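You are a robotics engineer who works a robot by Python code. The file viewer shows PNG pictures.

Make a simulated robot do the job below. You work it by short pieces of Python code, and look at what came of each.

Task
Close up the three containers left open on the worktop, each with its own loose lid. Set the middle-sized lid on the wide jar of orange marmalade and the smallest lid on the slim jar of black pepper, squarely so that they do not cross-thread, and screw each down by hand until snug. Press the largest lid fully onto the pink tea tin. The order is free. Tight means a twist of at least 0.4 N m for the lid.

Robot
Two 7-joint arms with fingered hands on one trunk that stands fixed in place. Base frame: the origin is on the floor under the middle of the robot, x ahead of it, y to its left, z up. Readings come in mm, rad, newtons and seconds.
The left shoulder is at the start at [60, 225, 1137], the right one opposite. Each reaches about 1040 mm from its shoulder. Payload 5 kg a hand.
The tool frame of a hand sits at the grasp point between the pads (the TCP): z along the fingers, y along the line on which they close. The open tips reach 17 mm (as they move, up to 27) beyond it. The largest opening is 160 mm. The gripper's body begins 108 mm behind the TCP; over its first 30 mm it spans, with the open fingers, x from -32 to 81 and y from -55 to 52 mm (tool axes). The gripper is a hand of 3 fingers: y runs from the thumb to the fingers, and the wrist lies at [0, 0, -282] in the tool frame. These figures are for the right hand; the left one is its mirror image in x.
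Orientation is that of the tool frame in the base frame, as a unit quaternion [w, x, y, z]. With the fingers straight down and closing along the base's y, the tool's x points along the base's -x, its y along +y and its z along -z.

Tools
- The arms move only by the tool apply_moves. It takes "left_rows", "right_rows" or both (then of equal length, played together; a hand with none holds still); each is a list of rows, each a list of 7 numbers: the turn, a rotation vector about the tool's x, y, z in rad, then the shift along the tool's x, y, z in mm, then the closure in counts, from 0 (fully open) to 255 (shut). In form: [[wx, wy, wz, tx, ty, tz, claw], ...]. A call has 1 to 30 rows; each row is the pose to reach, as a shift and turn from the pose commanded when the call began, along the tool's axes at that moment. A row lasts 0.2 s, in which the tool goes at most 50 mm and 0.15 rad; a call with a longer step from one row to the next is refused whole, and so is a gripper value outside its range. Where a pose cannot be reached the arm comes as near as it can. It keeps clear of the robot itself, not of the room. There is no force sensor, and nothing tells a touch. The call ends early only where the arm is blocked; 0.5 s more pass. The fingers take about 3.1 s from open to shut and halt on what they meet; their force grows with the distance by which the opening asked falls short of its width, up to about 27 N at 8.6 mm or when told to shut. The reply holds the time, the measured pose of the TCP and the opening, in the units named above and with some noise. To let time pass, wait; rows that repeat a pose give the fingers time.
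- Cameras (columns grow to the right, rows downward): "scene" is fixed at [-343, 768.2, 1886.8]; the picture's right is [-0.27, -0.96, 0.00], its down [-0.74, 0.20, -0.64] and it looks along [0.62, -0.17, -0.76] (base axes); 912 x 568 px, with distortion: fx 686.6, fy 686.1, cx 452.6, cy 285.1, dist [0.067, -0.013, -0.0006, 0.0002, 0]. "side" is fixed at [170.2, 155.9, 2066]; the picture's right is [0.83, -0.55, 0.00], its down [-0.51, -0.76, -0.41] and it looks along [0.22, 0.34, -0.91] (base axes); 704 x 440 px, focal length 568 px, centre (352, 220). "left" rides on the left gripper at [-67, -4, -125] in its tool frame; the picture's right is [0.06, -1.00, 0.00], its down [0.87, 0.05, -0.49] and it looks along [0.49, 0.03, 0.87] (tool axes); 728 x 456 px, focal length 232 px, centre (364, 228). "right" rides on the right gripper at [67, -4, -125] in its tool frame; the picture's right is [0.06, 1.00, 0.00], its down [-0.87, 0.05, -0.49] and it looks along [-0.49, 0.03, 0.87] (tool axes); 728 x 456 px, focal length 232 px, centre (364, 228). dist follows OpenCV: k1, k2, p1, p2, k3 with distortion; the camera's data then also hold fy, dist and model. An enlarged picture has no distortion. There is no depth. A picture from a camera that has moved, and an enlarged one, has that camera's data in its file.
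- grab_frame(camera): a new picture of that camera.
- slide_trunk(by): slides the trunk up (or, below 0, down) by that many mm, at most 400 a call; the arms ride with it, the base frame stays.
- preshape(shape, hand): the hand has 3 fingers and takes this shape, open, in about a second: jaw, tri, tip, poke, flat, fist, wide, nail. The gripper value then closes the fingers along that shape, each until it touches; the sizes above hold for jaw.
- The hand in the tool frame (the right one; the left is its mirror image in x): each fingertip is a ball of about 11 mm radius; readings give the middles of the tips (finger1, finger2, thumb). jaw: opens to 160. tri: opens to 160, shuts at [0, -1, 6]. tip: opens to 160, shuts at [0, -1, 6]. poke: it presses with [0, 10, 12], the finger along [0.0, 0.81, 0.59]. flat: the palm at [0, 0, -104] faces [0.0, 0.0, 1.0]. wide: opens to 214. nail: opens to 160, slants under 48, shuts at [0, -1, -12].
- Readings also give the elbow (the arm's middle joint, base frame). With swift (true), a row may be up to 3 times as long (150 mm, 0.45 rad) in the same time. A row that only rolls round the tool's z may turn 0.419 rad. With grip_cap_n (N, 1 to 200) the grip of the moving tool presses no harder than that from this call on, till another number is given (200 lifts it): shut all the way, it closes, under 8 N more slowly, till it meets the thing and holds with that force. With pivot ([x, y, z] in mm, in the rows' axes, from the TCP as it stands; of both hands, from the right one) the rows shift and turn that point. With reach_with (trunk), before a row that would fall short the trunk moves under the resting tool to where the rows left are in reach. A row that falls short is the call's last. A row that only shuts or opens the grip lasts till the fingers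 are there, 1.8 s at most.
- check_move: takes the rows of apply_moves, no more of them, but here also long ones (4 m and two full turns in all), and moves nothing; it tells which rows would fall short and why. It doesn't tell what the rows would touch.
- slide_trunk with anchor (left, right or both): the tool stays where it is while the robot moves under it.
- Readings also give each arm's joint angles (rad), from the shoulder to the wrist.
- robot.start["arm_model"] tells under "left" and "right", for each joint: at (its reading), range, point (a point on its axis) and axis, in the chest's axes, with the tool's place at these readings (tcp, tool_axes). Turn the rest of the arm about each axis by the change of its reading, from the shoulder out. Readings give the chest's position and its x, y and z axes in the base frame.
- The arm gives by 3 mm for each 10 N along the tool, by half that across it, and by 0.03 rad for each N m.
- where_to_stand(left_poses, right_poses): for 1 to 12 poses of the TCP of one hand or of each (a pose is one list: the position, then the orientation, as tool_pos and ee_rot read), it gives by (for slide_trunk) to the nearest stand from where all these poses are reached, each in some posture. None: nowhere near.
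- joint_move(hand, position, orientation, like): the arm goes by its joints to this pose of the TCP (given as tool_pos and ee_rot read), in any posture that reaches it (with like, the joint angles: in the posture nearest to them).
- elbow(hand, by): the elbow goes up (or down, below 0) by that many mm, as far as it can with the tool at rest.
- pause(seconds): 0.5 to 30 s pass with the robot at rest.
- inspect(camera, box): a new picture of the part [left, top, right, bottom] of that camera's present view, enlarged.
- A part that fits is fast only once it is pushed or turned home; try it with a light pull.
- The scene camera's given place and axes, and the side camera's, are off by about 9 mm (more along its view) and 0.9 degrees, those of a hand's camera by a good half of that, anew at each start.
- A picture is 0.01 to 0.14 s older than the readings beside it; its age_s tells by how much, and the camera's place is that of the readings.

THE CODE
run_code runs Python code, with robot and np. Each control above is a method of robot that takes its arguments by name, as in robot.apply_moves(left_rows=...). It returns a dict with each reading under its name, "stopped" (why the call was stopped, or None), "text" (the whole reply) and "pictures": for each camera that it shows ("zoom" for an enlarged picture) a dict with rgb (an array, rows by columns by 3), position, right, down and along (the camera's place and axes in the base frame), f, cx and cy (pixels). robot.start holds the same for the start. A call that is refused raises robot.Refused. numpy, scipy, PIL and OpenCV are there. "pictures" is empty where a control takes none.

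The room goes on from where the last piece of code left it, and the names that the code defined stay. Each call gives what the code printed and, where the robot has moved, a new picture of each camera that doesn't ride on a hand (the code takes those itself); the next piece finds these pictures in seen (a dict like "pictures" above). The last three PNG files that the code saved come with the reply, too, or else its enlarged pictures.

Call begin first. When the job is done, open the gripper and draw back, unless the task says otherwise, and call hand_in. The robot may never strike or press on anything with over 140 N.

Request:
begin()

```text
The code runs in /workdir/runs/start0.
time: 0.0
left_tool_pos: [68.7, 685.8, 1163.8]
left_ee_rot: [0.0, 0.0, 1.0, 0.0]
left_opening: 159.9
left_shape: jaw
left_fingertips: [[-15.3, 91.2, 6.6], [15.4, 91.6, 5.9], [0.1, -93.2, 5.6]]
left_joint angles: [1.388, -0.162, -0.127, 1.716, -0.466, 1.468, -0.363]
left_elbow: [49.3, 339.0, 1525.8]
right_tool_pos: [565.9, 12.4, 1196.5]
right_ee_rot: [-0.001, 0.001, 1.0, 0.001]
right_opening: 159.8
right_shape: jaw
right_fingertips: [[15.8, 89.6, 7.4], [-15.2, 90.5, 6.5], [-0.2, -91.2, 5.2]]
right_joint angles: [-0.422, 0.62, 0.286, 1.269, -1.011, 1.827, -1.389]
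right_elbow: [297.5, -217.3, 1462.3]
trunk travel left (down, up): [-525.0, 65.0]
chest position: [0.4, -0.3, 1137.5]
chest axes: [[1.0, 0.0, 0.0], [0.0, 1.0, -0.0001], [0.0, 0.0001, 1.0]]
at 0 s; pictures: scene, side
```

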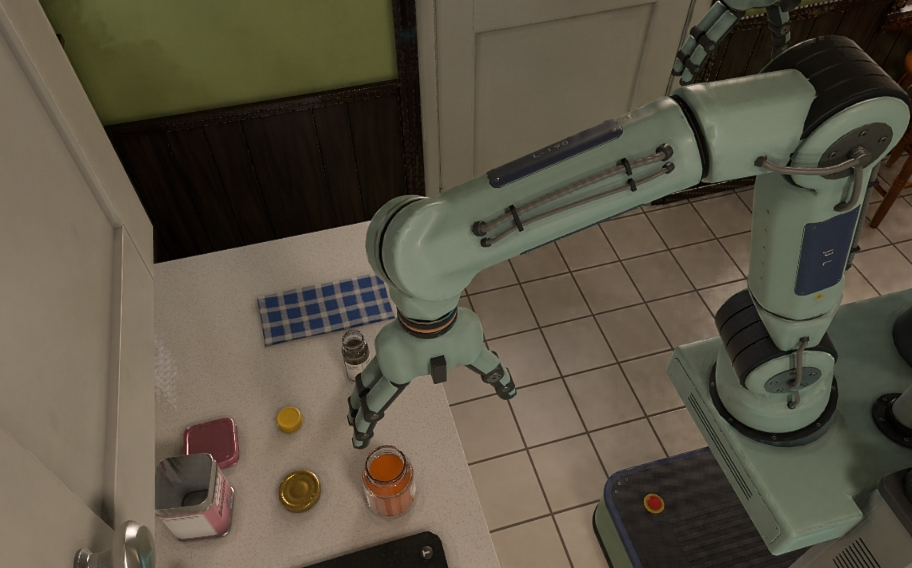

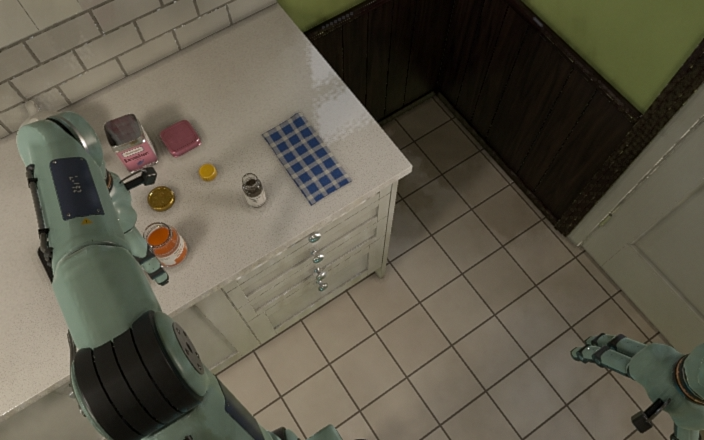

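```python
import json
from PIL import Image
print({k:(v if k!='pictures' else None) for k,v in robot.start.items()})
for c,p in robot.start['pictures'].items():
    print(c,{k:v for k,v in p.items() if k!='rgb'})
def save(p,name,scale=1):
    im=Image.fromarray(np.asarray(p['rgb']).astype('uint8'))
    if scale!=1: im=im.resize((int(im.width*scale),int(im.height*scale)),Image.LANCZOS)
    im.save(name)
r=robot.inspect(camera='scene',box=[130,300,470,568]); z1=r['pictures']['zoom']; save(z1,'z1.png')
print({k:v for k,v in z1.items() if k!='rgb'}, z1['rgb'].shape)
r=robot.inspect(camera='side',box=[80,90,300,290]); z2=r['pictures']['zoom']; save(z2,'z2.png')
r=robot.grab_frame(camera='left'); L0=r['pictures']['left']; save(L0,'l0.png',1.5)
print({k:v for k,v in L0.items() if k!='rgb'})
```

```text
{'stopped': None, 'text': 'time: 0.0\nleft_tool_pos: [68.7, 685.8, 1163.8]\nleft_ee_rot: [0.0, 0.0, 1.0, 0.0]\nleft_opening: 159.9\nleft_shape: jaw\nleft_fingertips: [[-15.3, 91.2, 6.6], [15.4, 91.6, 5.9], [0.1, -93.2, 5.6]]\nleft_joint angles: [1.388, -0.162, -0.127, 1.716, -0.466, 1.468, -0.363]\nleft_elbow: [49.3, 339.0, 1525.8]\nright_tool_pos: [565.9, 12.4, 1196.5]\nright_ee_rot: [-0.001, 0.001, 1.0, 0.001]\nright_opening: 159.8\nright_shape: jaw\nright_fingertips: [[15.8, 89.6, 7.4], [-15.2, 90.5, 6.5], [-0.2, -91.2, 5.2]]\nright_joint angles: [-0.422, 0.62, 0.286, 1.269, -1.011, 1.827, -1.389]\nright_elbow: [297.5, -217.3, 1462.3]\ntrunk travel left (down, up): [-525.0, 65.0]\nchest position: [0.4, -0.3, 1137.5]\nchest axes: [[1.0, 0.0, 0.0], [0.0, 1.0, -0.0001], [0.0, 0.0001, 1.0]]', 'time': 0.0, 'left_tool_pos': [68.7, 685.8, 1163.8], 'left_ee_rot': [0.0, 0.0, 1.0, 0.0], 'left_opening': 159.9, 'left_shape': 'jaw', 'left_fingertips': [[-15.3, 91.2, 6.6], [15.4, 91.6, 5.9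], [0.1, -93.2, 5.6]], 'left_joint angles': [1.388, -0.162, -0.127, 1.716, -0.466, 1.468, -0.363], 'left_elbow': [49.3, 339.0, 1525.8], 'right_tool_pos': [565.9, 12.4, 1196.5], 'right_ee_rot': [-0.001, 0.001, 1.0, 0.001], 'right_opening': 159.8, 'right_shape': 'jaw', 'right_fingertips': [[15.8, 89.6, 7.4], [-15.2, 90.5, 6.5], [-0.2, -91.2, 5.2]], 'right_joint angles': [-0.422, 0.62, 0.286, 1.269, -1.011, 1.827, -1.389], 'right_elbow': [297.5, -217.3, 1462.3], 'trunk travel left (down, up)': [-525.0, 65.0], 'chest position': [0.4, -0.3, 1137.5], 'chest axes': [[1.0, 0.0, 0.0], [0.0, 1.0, -0.0001], [0.0, 0.0001, 1.0]], 'pictures': None, 'arm_model': {'left': {'at': [1.38806, -0.16232, -0.12706, 1.71531, -0.46513, 1.46835, -0.36373], 'range': [[-2.25147, 2.25147], [-1.46608, 2.05949], [-2.56563, 2.56563], [0.03491, 2.56563], [-2.86234, 2.86234], [-2.86234, 2.86234], [-3.00197, 3.00197]], 'point': [[60.0, 166.1, -160.3], [60.0, 224.7, 0.1], [56.4, 247.4, 118.4], [50.2, 338.8, 387.1], [55.8, 458.2, 386.9], [69.5, 684.9, 308.3], [69.5, 684.9, 238.3]], 'axis': [[0.0, 0.3428, 0.9394], [-0.9834, 0.1706, -0.0623], [0.0294, -0.189, -0.9815], [-0.9982, 0.0468, -0.0389], [-0.0569, -0.9434, 0.3268], [-0.8093, -0.3081, 0.5001], [0.0, -0.0001, 1.0]], 'slides': [False, False, False, False, False, False, False], 'tcp': [69.5, 684.9, 26.6], 'tool_axes': [[-1.0, 0.0, 0.0], [0.0, 1.0, 0.0001], [0.0, 0.0001, -1.0]]}, 'right': {'at': [-0.42254, 0.62012, 0.28571, 1.26851, -1.01002, 1.82753, -1.39015], 'range': [[-2.25147, 2.25147], [-1.46608, 2.05949], [-2.56563, 2.56563], [0.03491, 2.56563], [-2.86234, 2.86234], [-2.86234, 2.86234], [-3.00197, 3.00197]], 'point': [[60.0, -166.4, -160.4], [60.0, -225.0, 0.1], [123.8, -231.6, 102.0], [296.1, -218.6, 327.3], [391.1, -151.9, 355.8], [565.8, 12.4,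 341.6], [565.8, 12.5, 271.6]], 'axis': [[0.0, 0.343, -0.9393], [-0.4102, 0.8567, 0.3128], [0.53, -0.0553, 0.8462], [-0.6027, 0.6775, 0.4217], [0.7273, 0.6838, -0.059], [-0.1545, 0.8528, -0.4989], [-0.0003, 0.0015, -1.0]], 'slides': [False, False, False, False, False, False, False], 'tcp': [565.7, 12.8, 59.9], 'tool_axes': [[-1.0, 0.0015, 0.0004], [0.0015, 1.0, 0.0015], [-0.0003, 0.0015, -1.0]]}}}
scene {'position': array([-343. ,  768.2, 1886.8]), 'right': array([-0.2665, -0.9638,  0.    ]), 'down': array([-0.7367,  0.2037, -0.6448]), 'along': array([ 0.6215, -0.1718, -0.7643]), 'f': 686.6, 'cx': 452.6, 'cy': 285.1, 'fy': 686.1, 'dist': array([ 0.067 , -0.013 , -0.0006,  0.0002,  0.    ]), 'model': 'radial', 'age_s': 0.093}
right {'position': array([ 497.3,    8.6, 1322.2]), 'right': array([-0.063,  0.998,  0.001]), 'down': array([0.8694, 0.0544, 0.4911]), 'along': array([ 0.49  ,  0.0317, -0.8711]), 'f': 231.5, 'cx': 364.0, 'cy': 228.0, 'age_s': 0.027}
left {'position': array([ 137.1,  681.5, 1287.6]), 'right': array([-6.220e-02, -9.981e-01,  8.000e-04]), 'down': array([-0.8686,  0.0545,  0.4925]), 'along': array([-0.4915,  0.03  , -0.8704]), 'f': 231.5, 'cx': 364.0, 'cy': 228.0, 'age_s': 0.026}
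side {'position': array([ 170.2,  155.9, 2066. ]), 'right': array([ 0.8323, -0.5544,  0.    ]), 'down': array([-0.5069, -0.7609, -0.4051]), 'along': array([ 0.2246,  0.3371, -0.9143]), 'f': 567.9, 'cx': 352.0, 'cy': 220.0, 'age_s': 0.071}
{'position': array([-343. ,  768.2, 1886.8]), 'right': array([-0.2665, -0.9638,  0.    ]), 'down': array([-0.7367,  0.2037, -0.6448]), 'along': array([ 0.6215, -0.1718, -0.7643]), 'f': 1478.2, 'cx': 779.8, 'cy': -32.0, 'age_s': 0.093} (572, 912, 3)
{'position': array([ 137.1,  681.5, 1287.6]), 'right': array([-6.220e-02, -9.981e-01,  8.000e-04]), 'down': array([-0.8686,  0.0545,  0.4925]), 'along': array([-0.4915,  0.03  , -0.8704]), 'f': 231.5, 'cx': 364.0, 'cy': 228.0, 'age_s': 0.026}
at 0 s; pictures: z1.png, z2.png, l0.png
```

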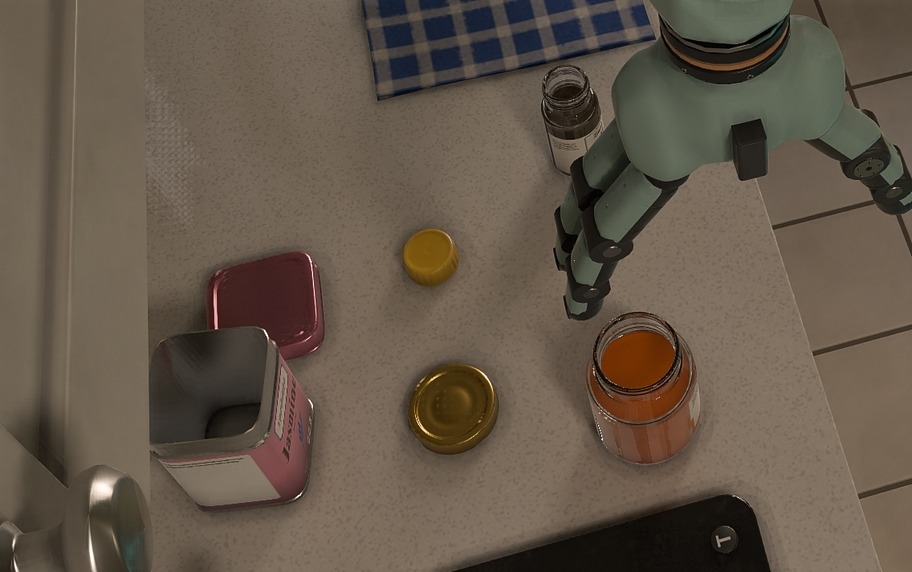

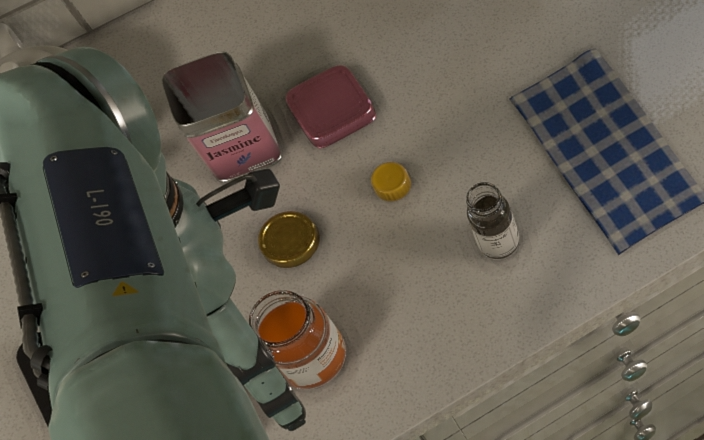

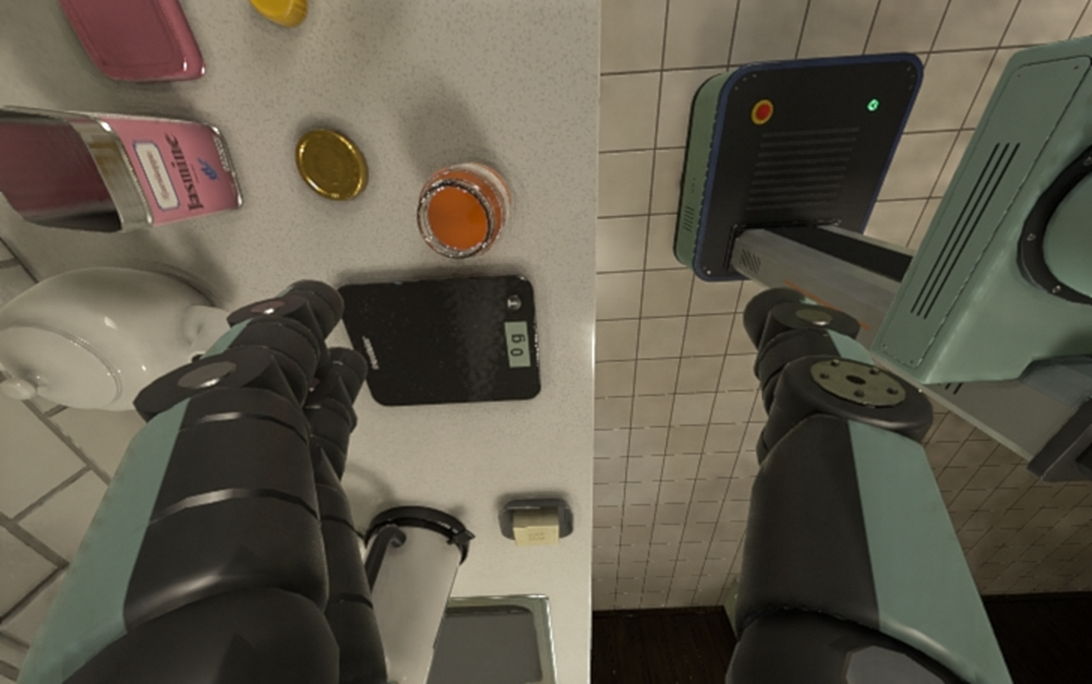

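```python
import cv2
from scipy.spatial.transform import Rotation as Rot
from scipy.optimize import least_squares
np.set_printoptions(precision=2,suppress=True,linewidth=160)
def camR(p): return np.array([p['right'],p['down'],p['along']],float).T
def ray(p,u,v):
    fx=p['f']; fy=p.get('fy',fx)
    if 'dist' in p and p['dist'] is not None:
        K=np.array([[fx,0,p['cx']],[0,fy,p['cy']],[0,0,1]])
        xy=cv2.undistortPoints(np.array([[[u,v]]],float),K,np.array(p['dist'],float))[0,0]
    else: xy=((u-p['cx'])/fx,(v-p['cy'])/fy)
    d=camR(p)@np.array([xy[0],xy[1],1.]); return np.array(p['position'],float),d/np.linalg.norm(d)
def proj(p,X):
    X=np.atleast_2d(np.array(X,float)); c=(X-np.array(p['position']))@camR(p)
    x=c[:,0]/c[:,2]; y=c[:,1]/c[:,2]
    if 'dist' in p and p['dist'] is not None:
        k1,k2,p1,p2,k3=p['dist']; r2=x*x+y*y; s=1+k1*r2+k2*r2*r2+k3*r2**3
        x,y=x*s+2*p1*x*y+p2*(r2+2*x*x), y*s+p1*(r2+2*y*y)+2*p2*x*y
    return np.stack([p['cx']+p['f']*x,p['cy']+p.get('fy',p['f'])*y],1)
def onz(p,u,v,z):
    o,d=ray(p,u,v); return o+d*(z-o[2])/d[2]
def tri(obs):
    A=np.zeros((3,3));b=np.zeros(3);rs=[ray(*o) for o in obs]
    for o,d in rs:
        M=np.eye(3)-np.outer(d,d);A+=M;b+=M@o
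    X=np.linalg.solve(A,b)
    return X,[round(float(np.linalg.norm(np.cross(X-o,d))),1) for o,d in rs]
print('gold',tri([(z1,453,404),(z2,289,236),(L0,331/1.5,163/1.5)]))
print('yellow',tri([(z1,430,251),(z2,390,178)]))
print('marm mouth',tri([(z1,637,352),(z2,280,318),(L0,457/1.5,218/1.5)]))
print('pepper mouth',tri([(z1,566,85),(z2,484,197)]))
print('pinklid',tri([(z1,265,300),(z2,330,102)]))
print('tin mouth',tri([(z1,210,387),(z2,207,90)]))
print('cloth corner',tri([(z1,378,99),(z2,511,98)]))
print('cloth corner',tri([(z1,655,40),(z2,620,253)]))
S0=robot.start['pictures']['scene'];D0=robot.start['pictures']['side']
for uv in [(412,169),(0,418),(277,4),(70,105)]:
    print(uv,onz(D0,*uv,900))
save(robot.start['pictures']['right'],'r0.png',1.5)
```

```text
gold (array([129.84, 873.81, 916.64]), [3.1, 8.9, 12.0])
yellow (array([246.13, 869.35, 918.98]), [3.9, 3.9])
marm mouth (array([  89.1 ,  746.71, 1000.37]), [3.3, 6.5, 8.2])
pepper mouth (array([ 306.04,  748.33, 1002.98]), [3.5, 3.5])
pinklid (array([236.21, 987.45, 920.7 ]), [4.6, 4.6])
tin mouth (array([ 134.53, 1005.73, 1004.85]), [2.9, 2.9])
cloth corner (array([403.86, 894.18, 904.89]), [4.8, 4.8])
cloth corner (array([402.24, 667.02, 907.47]), [3.4, 3.4])
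(412, 169) [645.75 616.58 900.  ]
(0, 418) [-346.79  614.82  900.  ]
(277, 4) [ 641.8  1229.11  900.  ]
(70, 105) [  49.65 1229.73  900.  ]
at 0 s; pictures: r0.png
```

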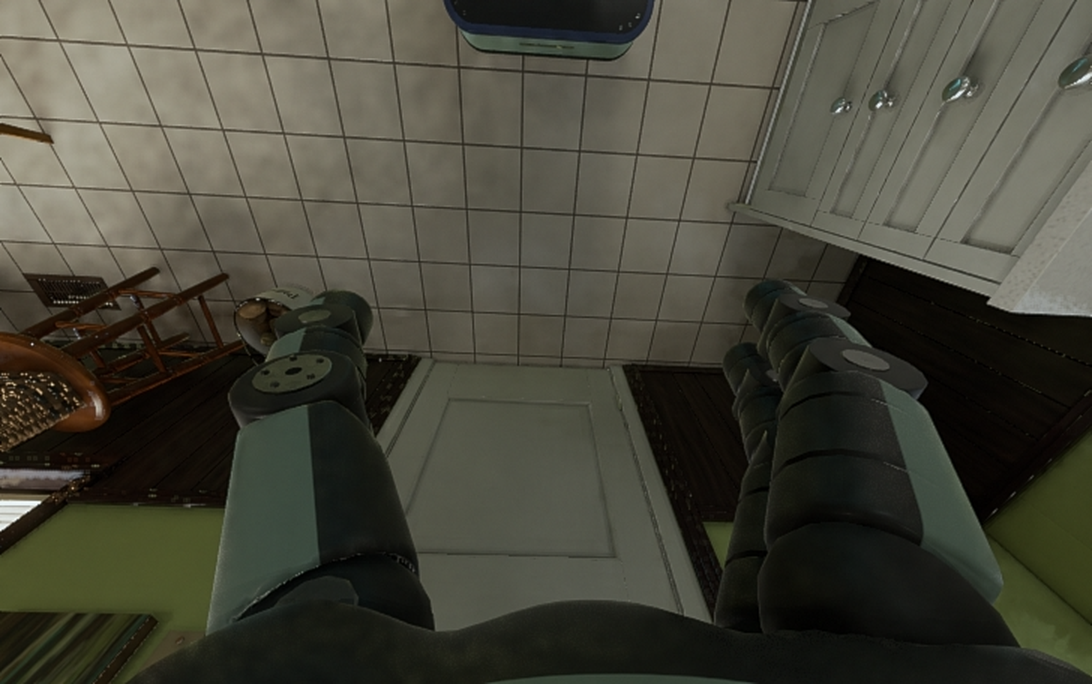

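```python
def q2R(q): return Rot.from_quat([q[1],q[2],q[3],q[0]]).as_matrix()
def R2q(R):
    q=Rot.from_matrix(R).as_quat(); return [float(q[3]),float(q[0]),float(q[1]),float(q[2])]
def Rz(a): return Rot.from_euler('z',a,degrees=True).as_matrix()
Rdown=np.diag([-1.,1,-1])
def Rside(az,tilt,hand='right'):
    # fingers point along azimuth az (deg), tilted down by tilt; camera side up
    a,t=np.radians([az,tilt]); z=np.array([np.cos(a)*np.cos(t),np.sin(a)*np.cos(t),-np.sin(t)])
    up=np.array([np.cos(a)*np.sin(t),np.sin(a)*np.sin(t),np.cos(t)])
    x=up if hand=='right' else -up
    return np.array([x,np.cross(z,x),z]).T
def pose(p,R): return [float(v) for v in p]+R2q(R)
import time
t=time.time()
for name,P in [('marm',(89,747,945)),('pep',(306,748,945)),('a',(300,680,945)),('b',(200,680,945)),('c',(380,660,945))]:
    for az in (75,90,105,120):
        for tilt in (10,30):
            try:
                r=robot.where_to_stand(right_poses=[pose(P,Rside(az,tilt))])
                print(name,az,tilt,r['text'][:150].replace('\n',' | '))
            except Exception as e: print(name,az,tilt,'ERR',e)
print(time.time()-t)
r=robot.inspect(camera='side',box=[0,0,140,100]); z3=r['pictures']['zoom']; save(z3,'z3.png')
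r=robot.inspect(camera='scene',box=[0,100,400,400]); z4=r['pictures']['zoom']; save(z4,'z4.png')
```

```text
marm 75 10 by: None
marm 75 30 by: None
marm 90 10 by: -100.0
marm 90 30 by: None
marm 105 10 by: -100.0
marm 105 30 by: None
marm 120 10 by: None
marm 120 30 by: None
pep 75 10 by: None
pep 75 30 by: None
pep 90 10 by: None
pep 90 30 by: None
pep 105 10 by: None
pep 105 30 by: None
pep 120 10 by: None
pep 120 30 by: None
a 75 10 by: -100.0
a 75 30 by: 0.0
a 90 10 by: -100.0
a 90 30 by: 0.0
a 105 10 by: -100.0
a 105 30 by: None
a 120 10 by: None
a 120 30 by: None
b 75 10 by: -100.0
b 75 30 by: 0.0
b 90 10 by: -100.0
b 90 30 by: 0.0
b 105 10 by: -100.0
b 105 30 by: 0.0
b 120 10 by: None
b 120 30 by: None
c 75 10 by: -100.0
c 75 30 by: 0.0
c 90 10 by: -100.0
c 90 30 by: 0.0
c 105 10 by: None
c 105 30 by: None
c 120 10 by: None
c 120 30 by: None
6.200450658798218
at 0 s; pictures: scene, side, z3.png, z4.png
```

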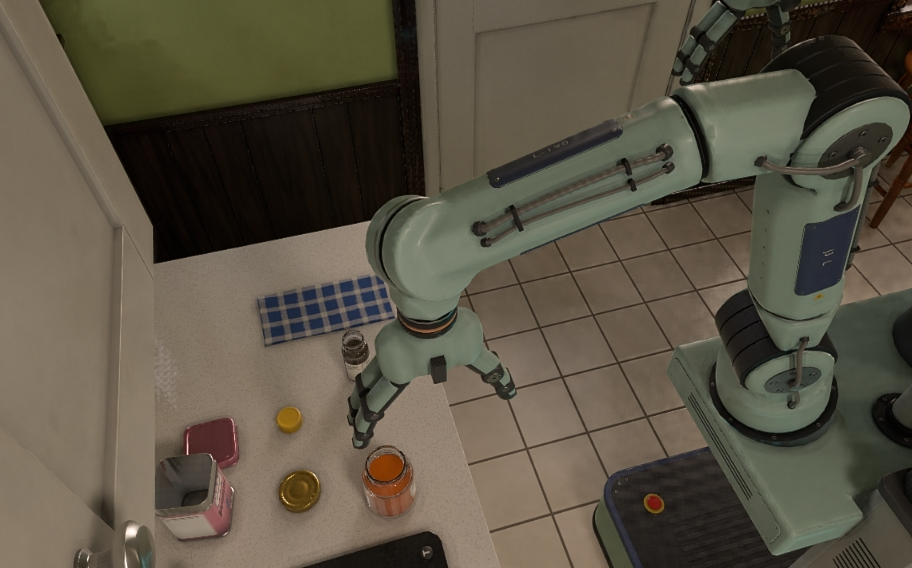

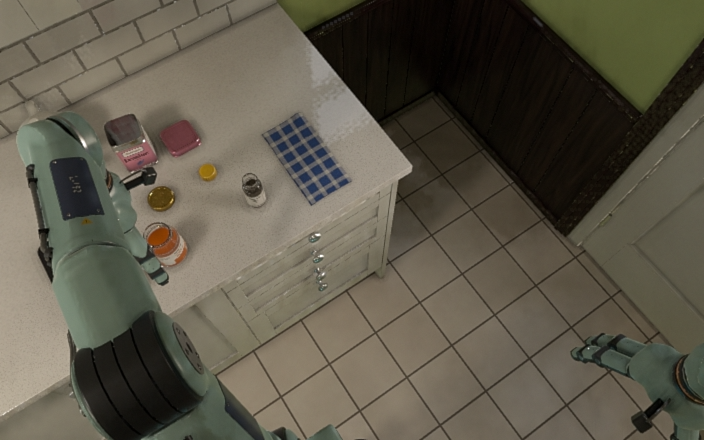

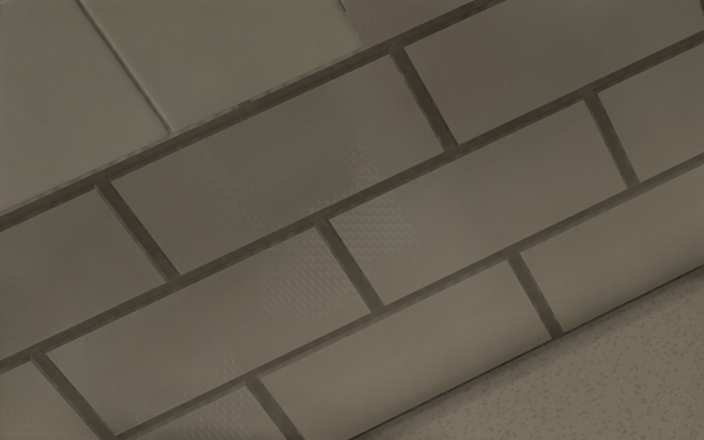

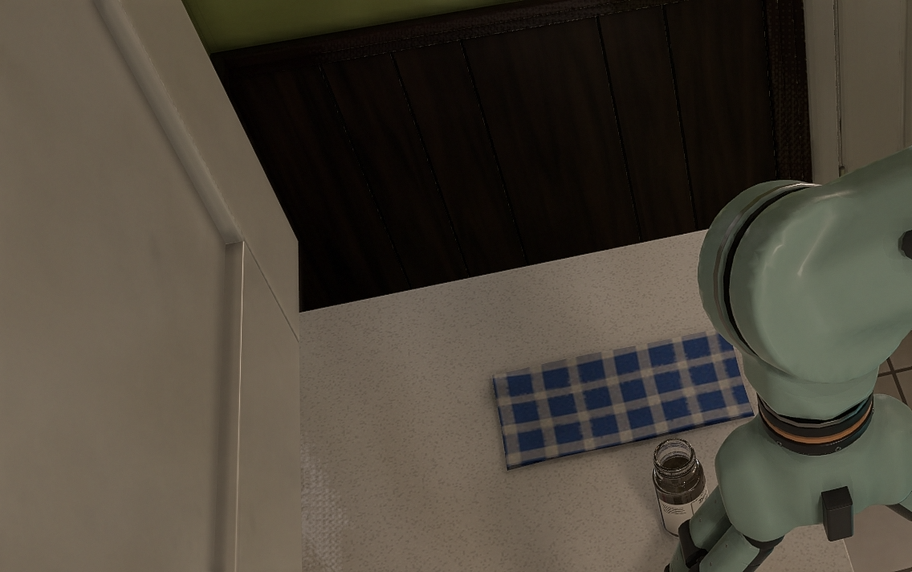

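```python
print('cab corner',tri([(z3,358,49),(z4,298,241)]))
ST={'last':robot.start}
CMD={'left':[np.array([69.3,685.2,1164.0]),Rdown.copy()],'right':[np.array([565.8,12.5,1197.0]),Rdown.copy()]}
GR={'left':0,'right':0}
def meas(h,r=None):
    r=r or ST['last']; return np.array(r[h+'_tool_pos'],float),q2R(r[h+'_ee_rot'])
def show(h,r=None):
    r=r or ST['last']; p,R=meas(h,r)
    print(h,'t',r['time'],'p',p,'dp',p-CMD[h][0],'dR(deg)',np.degrees(Rot.from_matrix(R@CMD[h][1].T).as_rotvec()),'open',r[h+'_opening'],'q',r[h+'_joint angles'],'elb',r[h+'_elbow'],'chest',r['chest position'][2],'stop',r['stopped'])
def interp(p0,R0,p1,R1,mm=30,rad=0.12,nmin=1):
    rv=Rot.from_matrix(R0.T@R1).as_rotvec()
    n=max(nmin,int(np.ceil(max(np.linalg.norm(p1-p0)/mm,np.linalg.norm(rv)/rad)-1e-9)))
    return [(p0+(p1-p0)*k/n,R0@Rot.from_rotvec(rv*k/n).as_matrix()) for k in range(1,n+1)]
def mkrows(h,poses,g):
    p0,R0=CMD[h]
    gs=g if hasattr(g,'__len__') else [g]*len(poses)
    return [[float(v) for v in Rot.from_matrix(R0.T@R).as_rotvec()]+[float(v) for v in R0.T@(p-p0)]+[float(gg)] for (p,R),gg in zip(poses,gs)]
def play(h,poses,g=None,quiet=False,**kw):
    if g is None: g=GR[h]
    r=None
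    for i in range(0,len(poses),30):
        ch=poses[i:i+30]; gg=g[i:i+30] if hasattr(g,'__len__') else g
        r=robot.apply_moves(**{h+'_rows':mkrows(h,ch,gg)},**kw); ST['last']=r
        CMD[h]=[ch[-1][0].copy(),ch[-1][1].copy()]; GR[h]=gg[-1] if hasattr(gg,'__len__') else gg
        if r['stopped']:
            print('STOPPED',r['text']); CMD[h]=list(meas(h)); raise RuntimeError('stopped')
        extra=[l for l in r['text'].split('\n') if not l.startswith(('time','left_','right_','trunk travel','chest'))]
        if extra: print(extra)
    if not quiet: show(h)
    return r
def go(h,p=None,R=None,g=None,mm=30,rad=0.12,d=None,**kw):
    p0,R0=CMD[h]; p=p0 if p is None else np.array(p,float); R=R0 if R is None else R
    if d is not None: p=p+np.array(d,float)
    return play(h,interp(p0,R0,p,R,mm,rad),g,**kw)
def chk(h,wps):
    r=robot.check_move(**{h+'_rows':mkrows(h,[(np.array(p,float),R) for p,R in wps],GR[h])}); print(r['text'])
def Y(a): return Rz(a)@Rdown
SHOT=[]
def snap(h='left',box=None,name=None,scale=1):
    r=robot.grab_frame(camera=h) if box is None else robot.inspect(camera=h,box=[int(b) for b in box])
    p=dict(r['pictures'][h if box is None else 'zoom']); p['cam']=h; p['box']=box
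    if h in CMD: p['cmd']=[CMD[h][0].copy(),CMD[h][1].copy()]
    p['read']={k:v for k,v in r.items() if k not in('pictures','text')}
    p['id']=len(SHOT); SHOT.append(p)
    if name: save(p,name,scale)
    return p
chk('left',[((200,720,1130),Y(-90))])
go('left',(200,720,1130),Y(-90))
a=snap('left',name='a.png',scale=1.5); print(a['read'],{k:a[k] for k in('position','right','down','along')})
```

```text
cab corner (array([ 184.84,  915.7 , 1412.23]), [5.2, 5.2])
every row is in reach
left fingertips at the last pose, as now bent (base frame): [[291.0, 705.0, 1123.0], [291.0, 735.0, 1123.0], [108.0, 720.0, 1124.0]]
["left joints allow a turn about the tool's z of: [1.396, -4.538]"]
left t 3.4 p [ 200.5  720.2 1130.1] dp [0.5 0.2 0.1] dR(deg) [ 0.16  0.16 -0.  ] open 159.9 q [1.138, 0.007, -0.07, 1.602, -0.541, 1.426, -1.59] elb [73.7, 399.9, 1502.8] chest 1137.5 stop None
{'stopped': None, 'taken': ''} {'position': array([ 195.5,  651.2, 1252.6]), 'right': array([-1.  ,  0.06,  0.  ]), 'down': array([0.05, 0.87, 0.49]), 'along': array([ 0.03,  0.49, -0.87])}
at 3 s; pictures: scene, side, a.png
```

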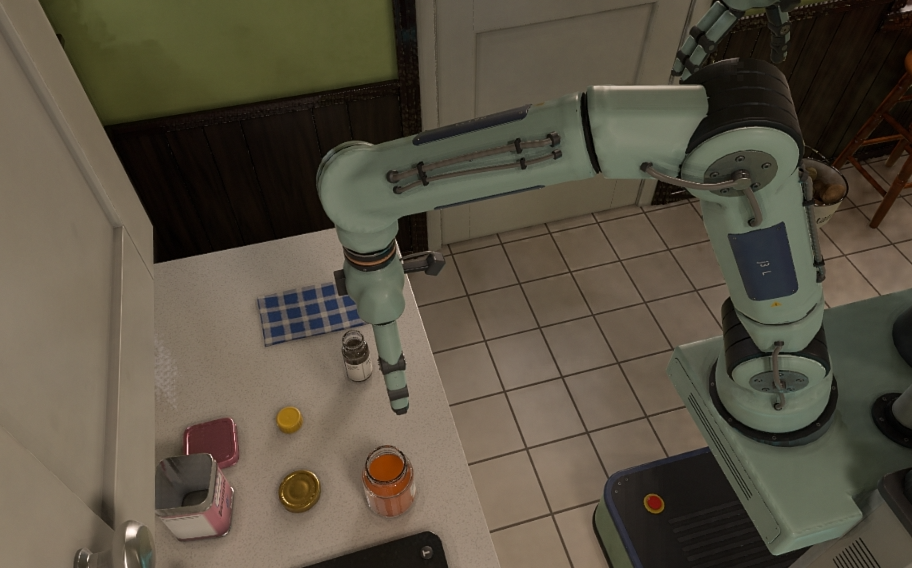

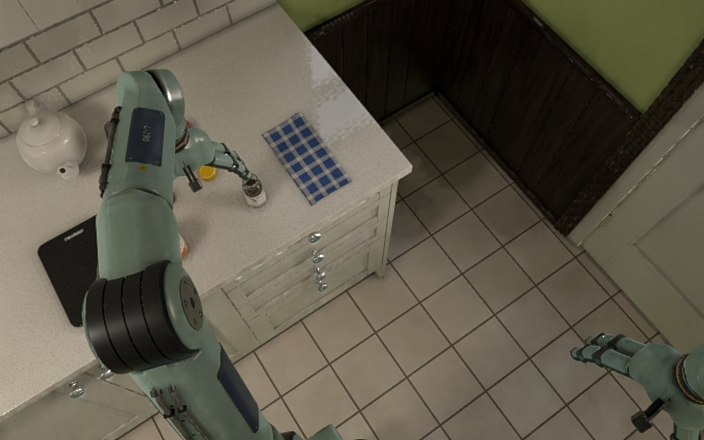

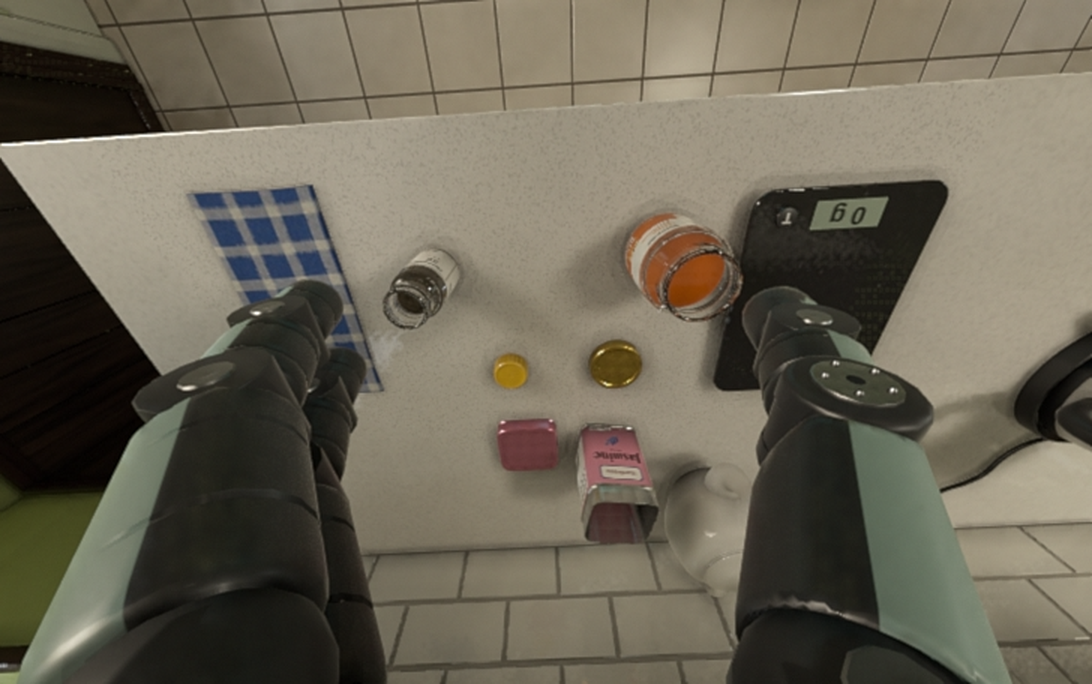

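```python
def avgpose(ps):
    pos=np.mean([p['position'] for p in ps],0)
    R=Rot.from_matrix([camR(p) for p in ps]).mean().as_matrix()
    for p in ps:
        p['position']=pos.copy(); p['right'],p['down'],p['along']=R[:,0].copy(),R[:,1].copy(),R[:,2].copy()
VIEWS=[]
def survey(h='left',boxes=([220,0,500,175],[220,150,500,325],[220,281,500,456])):
    ps=[snap(h)]+[snap(h,b) for b in boxes]
    print('pose scatter',np.std([p['position'] for p in ps],0))
    avgpose(ps); VIEWS.append(ps); return ps
survey()
for P,a in [((200,810,1090),-90),((130,790,1090),-90),((290,790,1090),-135),((220,790,1090),-45),((200,790,1090),0),((200,790,1090),45),((200,780,1090),90),((230,790,1090),170)]:
    go('left',P,Y(a),rad=0.14); survey()
def sheet(ps,name,cols=3,w=486):
    ims=[Image.fromarray(np.asarray(p['rgb'] if isinstance(p,dict) else p).astype('uint8')) for p in ps]
    ims=[im.resize((w,int(im.height*w/im.width)),Image.LANCZOS) for im in ims]; hh=max(i.height for i in ims)
    S=Image.new('RGB',(w*cols,hh*((len(ims)+cols-1)//cols)))
    for i,im in enumerate(ims): S.paste(im,((i%cols)*w,(i//cols)*hh))
    S.save(name)
sheet([v[0] for v in VIEWS],'s.png')
save(VIEWS[1][2],'a.png')
```

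```text
pose scatter [0. 0. 0.]
["left joints allow a turn about the tool's z of: [1.396, -4.887]"]
left t 4.6 p [ 201.2  809.4 1091.4] dp [ 1.2 -0.6  1.4] dR(deg) [-0.    0.16 -0.  ] open 159.9 q [1.189, 0.25, -0.117, 1.312, -0.497, 1.478, -1.712] elb [106.7, 477.5, 1448.5] chest 1137.5 stop None
pose scatter [0. 0. 0.]
["left joints allow a turn about the tool's z of: [1.222, -4.887]"]
left t 5.7 p [ 130.6  789.8 1090.7] dp [ 0.6 -0.2  0.7] dR(deg) [ 0.16 -0.16  0.08] open 159.9 q [1.281, 0.155, -0.162, 1.461, -0.417, 1.391, -1.826] elb [82.2, 449.3, 1471.8] chest 1137.5 stop None
pose scatter [0. 0. 0.]
["left joints allow a turn about the tool's z of: [0.698, -6.283]"]
left t 7.3 p [ 291.3  791.9 1088.4] dp [ 1.3  1.9 -1.6] dR(deg) [-0.26  0.02  0.03] open 159.9 q [1.147, 0.298, 0.066, 1.264, -0.628, 1.517, -2.285] elb [125.6, 485.7, 1437.9] chest 1137.7 stop None
pose scatter [0. 0. 0.]
["left joints allow a turn about the tool's z of: [2.269, -4.014]"]
left t 10.1 p [ 220.2  789.  1088.2] dp [ 0.2 -1.  -1.8] dR(deg) [-0.15 -0.06  0.23] open 159.9 q [1.086, 0.218, -0.183, 1.382, -0.482, 1.436, -0.866] elb [113.3, 466.0, 1459.3] chest 1137.7 stop None
pose scatter [0. 0. 0.]
["left joints allow a turn about the tool's z of: [2.967, -4.887]"]
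left t 11.7 p [ 199.6  790.7 1088.5] dp [-0.4  0.7 -1.5] dR(deg) [-0.11 -0.11  0.  ] open 159.9 q [1.033, 0.209, -0.297, 1.4, -0.435, 1.426, -0.147] elb [111.0, 458.6, 1460.1] chest 1137.7 stop None
pose scatter [0. 0. 0.]
["left joints allow a turn about the tool's z of: [3.665, -2.443]"]
left t 13.4 p [ 201.8  790.4 1088.7] dp [ 1.8  0.4 -1.3] dR(deg) [-0.21 -0.09 -0.08] open 159.9 q [1.002, 0.213, -0.335, 1.398, -0.422, 1.428, 0.632] elb [112.9, 460.7, 1460.8] chest 1137.4 stop None
pose scatter [0. 0. 0.]
["left joints allow a turn about the tool's z of: [4.538, -1.571]"]
left t 14.9 p [ 201.3  779.5 1089.9] dp [ 1.3 -0.5 -0.1] dR(deg) [-0.16  0.    0.  ] open 159.9 q [0.901, 0.192, -0.44, 1.443, -0.403, 1.405, 1.424] elb [118.8, 449.5, 1467.3] chest 1137.4 stop None
pose scatter [0. 0. 0.]
["left joints allow a turn about the tool's z of: [5.934, -0.175]"]
left t 17.2 p [ 230.4  791.2 1090. ] dp [0.4 1.2 0. ] dR(deg) [-0.22  0.13  0.36] open 159.9 q [0.719, 0.269, -0.649, 1.36, -0.339, 1.457, 2.787] elb [143.5, 455.8, 1455.4] chest 1137.4 stop None
pose scatter [0. 0. 0.]
at 17 s; pictures: scene, side, s.png, a.png
```

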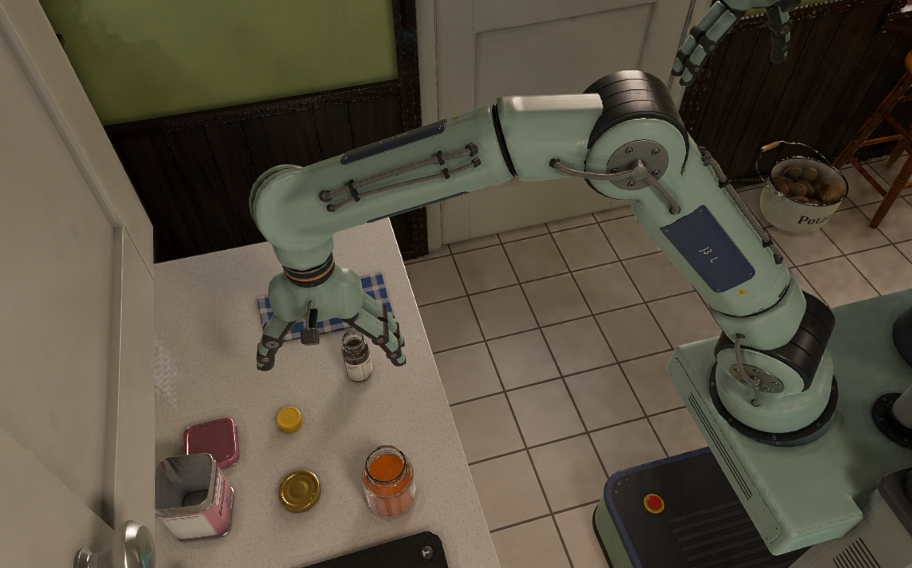

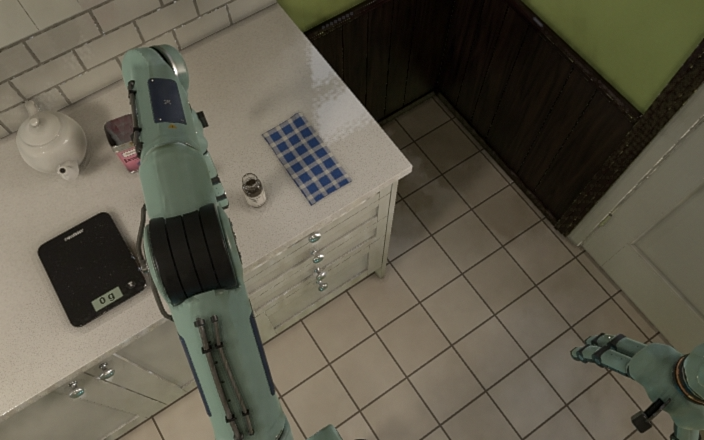

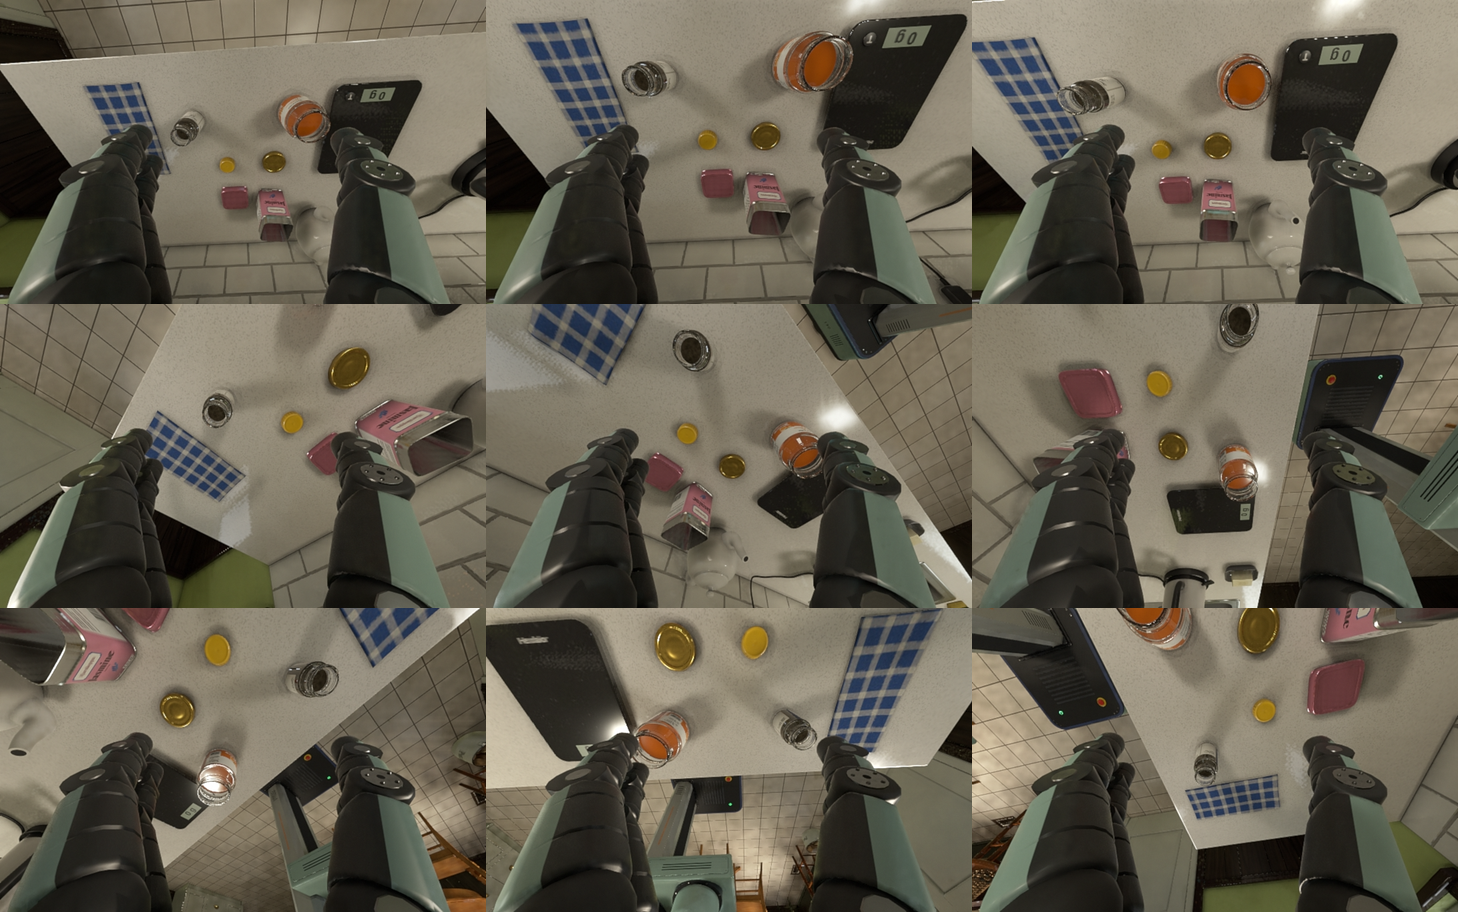

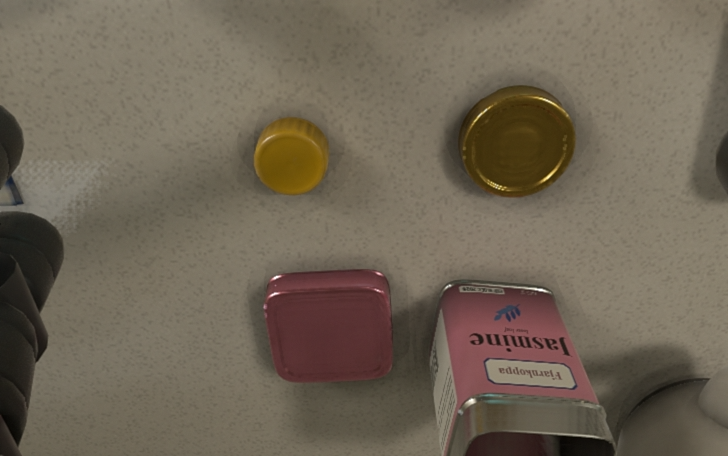

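```python
X0,X1,Y0,Y1,RES=-20,460,620,1080,0.5
gx,gy=np.meshgrid(np.arange(X0,X1,RES),np.arange(Y0,Y1,RES))
def ortho(p,z,gx=gx,gy=gy):
    X=np.stack([gx.ravel(),gy.ravel(),np.full(gx.size,z)],1); uv=proj(p,X).astype('float32')
    u=uv[:,0].reshape(gx.shape)-0.5; v=uv[:,1].reshape(gx.shape)-0.5
    im=cv2.remap(np.asarray(p['rgb']).astype('uint8'),u,v,cv2.INTER_LINEAR)
    H,W=p['rgb'].shape[:2]
    return im,(u>2)&(u<W-3)&(v>2)&(v<H-3)
def orthoV(ps,z):
    im,m=ortho(ps[0],z)
    for p in ps[1:]:
        i2,m2=ortho(p,z); im[m2]=i2[m2]; m|=m2
    im[~m]=0
    return im,m
OR=[orthoV(v,903.) for v in VIEWS]
sheet([o[0] for o in OR],'s.png')
def hp(im):
    g=cv2.cvtColor(im,cv2.COLOR_RGB2GRAY).astype('float32')+5
    return cv2.GaussianBlur(g,(0,0),1.2)/cv2.GaussianBlur(g,(0,0),5)-1
HP=[hp(o[0]) for o in OR]
def goodmask(o,h):
    hsv=cv2.cvtColor(o[0],cv2.COLOR_RGB2HSV)
    return o[1]&(hsv[...,1]<70)&(hsv[...,2]>60)&(np.abs(h)<0.09)
GM=[goodmask(o,h) for o,h in zip(OR,HP)]
def matches(HP,GM,W=32,S=50,step=56,thr=0.5):
    M=[]
    for i in range(len(HP)):
        for j in range(i+1,len(HP)):
            Hj=np.clip(HP[j],-.05,.05)*GM[j]
            for r in range(W+S,gx.shape[0]-W-S,step):
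                for c in range(W+S,gx.shape[1]-W-S,step):
                    if GM[i][r-W:r+W,c-W:c+W].mean()<0.999 or GM[j][r-W:r+W,c-W:c+W].mean()<0.9: continue
                    res=cv2.matchTemplate(Hj[r-W-S:r+W+S,c-W-S:c+W+S].astype('float32'),HP[i][r-W:r+W,c-W:c+W],cv2.TM_CCOEFF_NORMED)
                    _,mx,_,(a,b)=cv2.minMaxLoc(res)
                    if mx<thr or min(a,b)<1 or max(a,b)>=2*S: continue
                    da=0.5*(res[b,a-1]-res[b,a+1])/(res[b,a-1]-2*mx+res[b,a+1]); db=0.5*(res[b-1,a]-res[b+1,a])/(res[b-1,a]-2*mx+res[b+1,a])
                    M.append((i,j,X0+(c-.5)*RES,Y0+(r-.5)*RES,(a+da-S)*RES,(b+db-S)*RES,mx))
    return np.array(M)
M=matches(HP,GM); print(len(M))
for i in range(9):
    for j in range(i+1,9):
        m=M[(M[:,0]==i)&(M[:,1]==j)]
        if len(m): print(i,j,len(m),np.median(m[:,4:],0),m[:,4:6].std(0))
```

```text
2533
0 1 96 [-1.07  0.06  0.9 ] [1.09 1.32]
0 2 87 [ 2.78 -0.21  0.91] [1.02 1.36]
0 3 97 [-4.47 -0.52  0.91] [0.34 1.17]
0 4 92 [0.44 3.   0.9 ] [0.85 1.34]
0 5 80 [-0.9   2.87  0.92] [0.78 1.3 ]
0 6 73 [-3.06  1.97  0.91] [1.43 2.3 ]
0 7 62 [-3.75  1.76  0.91] [0.75 0.73]
0 8 76 [-4.63 -0.17  0.92] [0.46 0.86]
1 2 76 [4.21 0.42 0.93] [0.15 0.27]
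1 3 85 [-3.44  0.23  0.92] [0.79 1.03]
1 4 83 [1.6  3.29 0.93] [0.34 0.24]
1 5 75 [0.28 3.47 0.93] [0.46 0.57]
1 6 64 [-1.63  3.22  0.92] [1.08 1.35]
1 7 52 [-2.66  2.4   0.92] [0.76 0.45]
1 8 65 [-3.38  0.94  0.91] [0.8  0.58]
2 3 70 [-7.47  0.05  0.9 ] [0.72 0.53]
2 4 76 [-2.43  2.84  0.92] [0.41 0.3 ]
2 5 74 [-3.87  3.26  0.93] [0.5  0.55]
2 6 73 [-5.89  2.89  0.9 ] [1.03 1.31]
2 7 54 [-6.8   2.16  0.93] [0.8  0.79]
2 8 61 [-7.47  0.64  0.9 ] [0.58 0.41]
3 4 80 [5.06 3.1  0.91] [0.78 1.15]
3 5 66 [3.57 3.28 0.92] [0.65 0.98]
3 6 57 [1.51 2.64 0.9 ] [1.34 1.4 ]
3 7 50 [0.55 2.47 0.92] [0.7  0.71]
3 8 66 [-0.33  0.66  0.93] [0.49 0.25]
4 5 76 [-1.36  0.34  0.93] [0.31 0.59]
4 6 70 [-3.44  0.01  0.92] [1.04 1.22]
4 7 61 [-4.3  -0.79  0.91] [0.74 0.4 ]
4 8 71 [-5.08 -2.4   0.91] [0.79 0.68]
5 6 69 [-2.05 -0.44  0.95] [0.69 0.57]
5 7 59 [-2.96 -0.79  0.94] [0.62 0.65]
5 8 63 [-3.7  -2.5   0.94] [0.49 0.61]
6 7 56 [-0.89 -0.38  0.94] [0.37 0.69]
6 8 57 [-1.61 -1.96  0.94] [0.39 0.52]
7 8 61 [-0.81 -1.84  0.92] [0.29 0.56]
at 17 s; pictures: s.png
```

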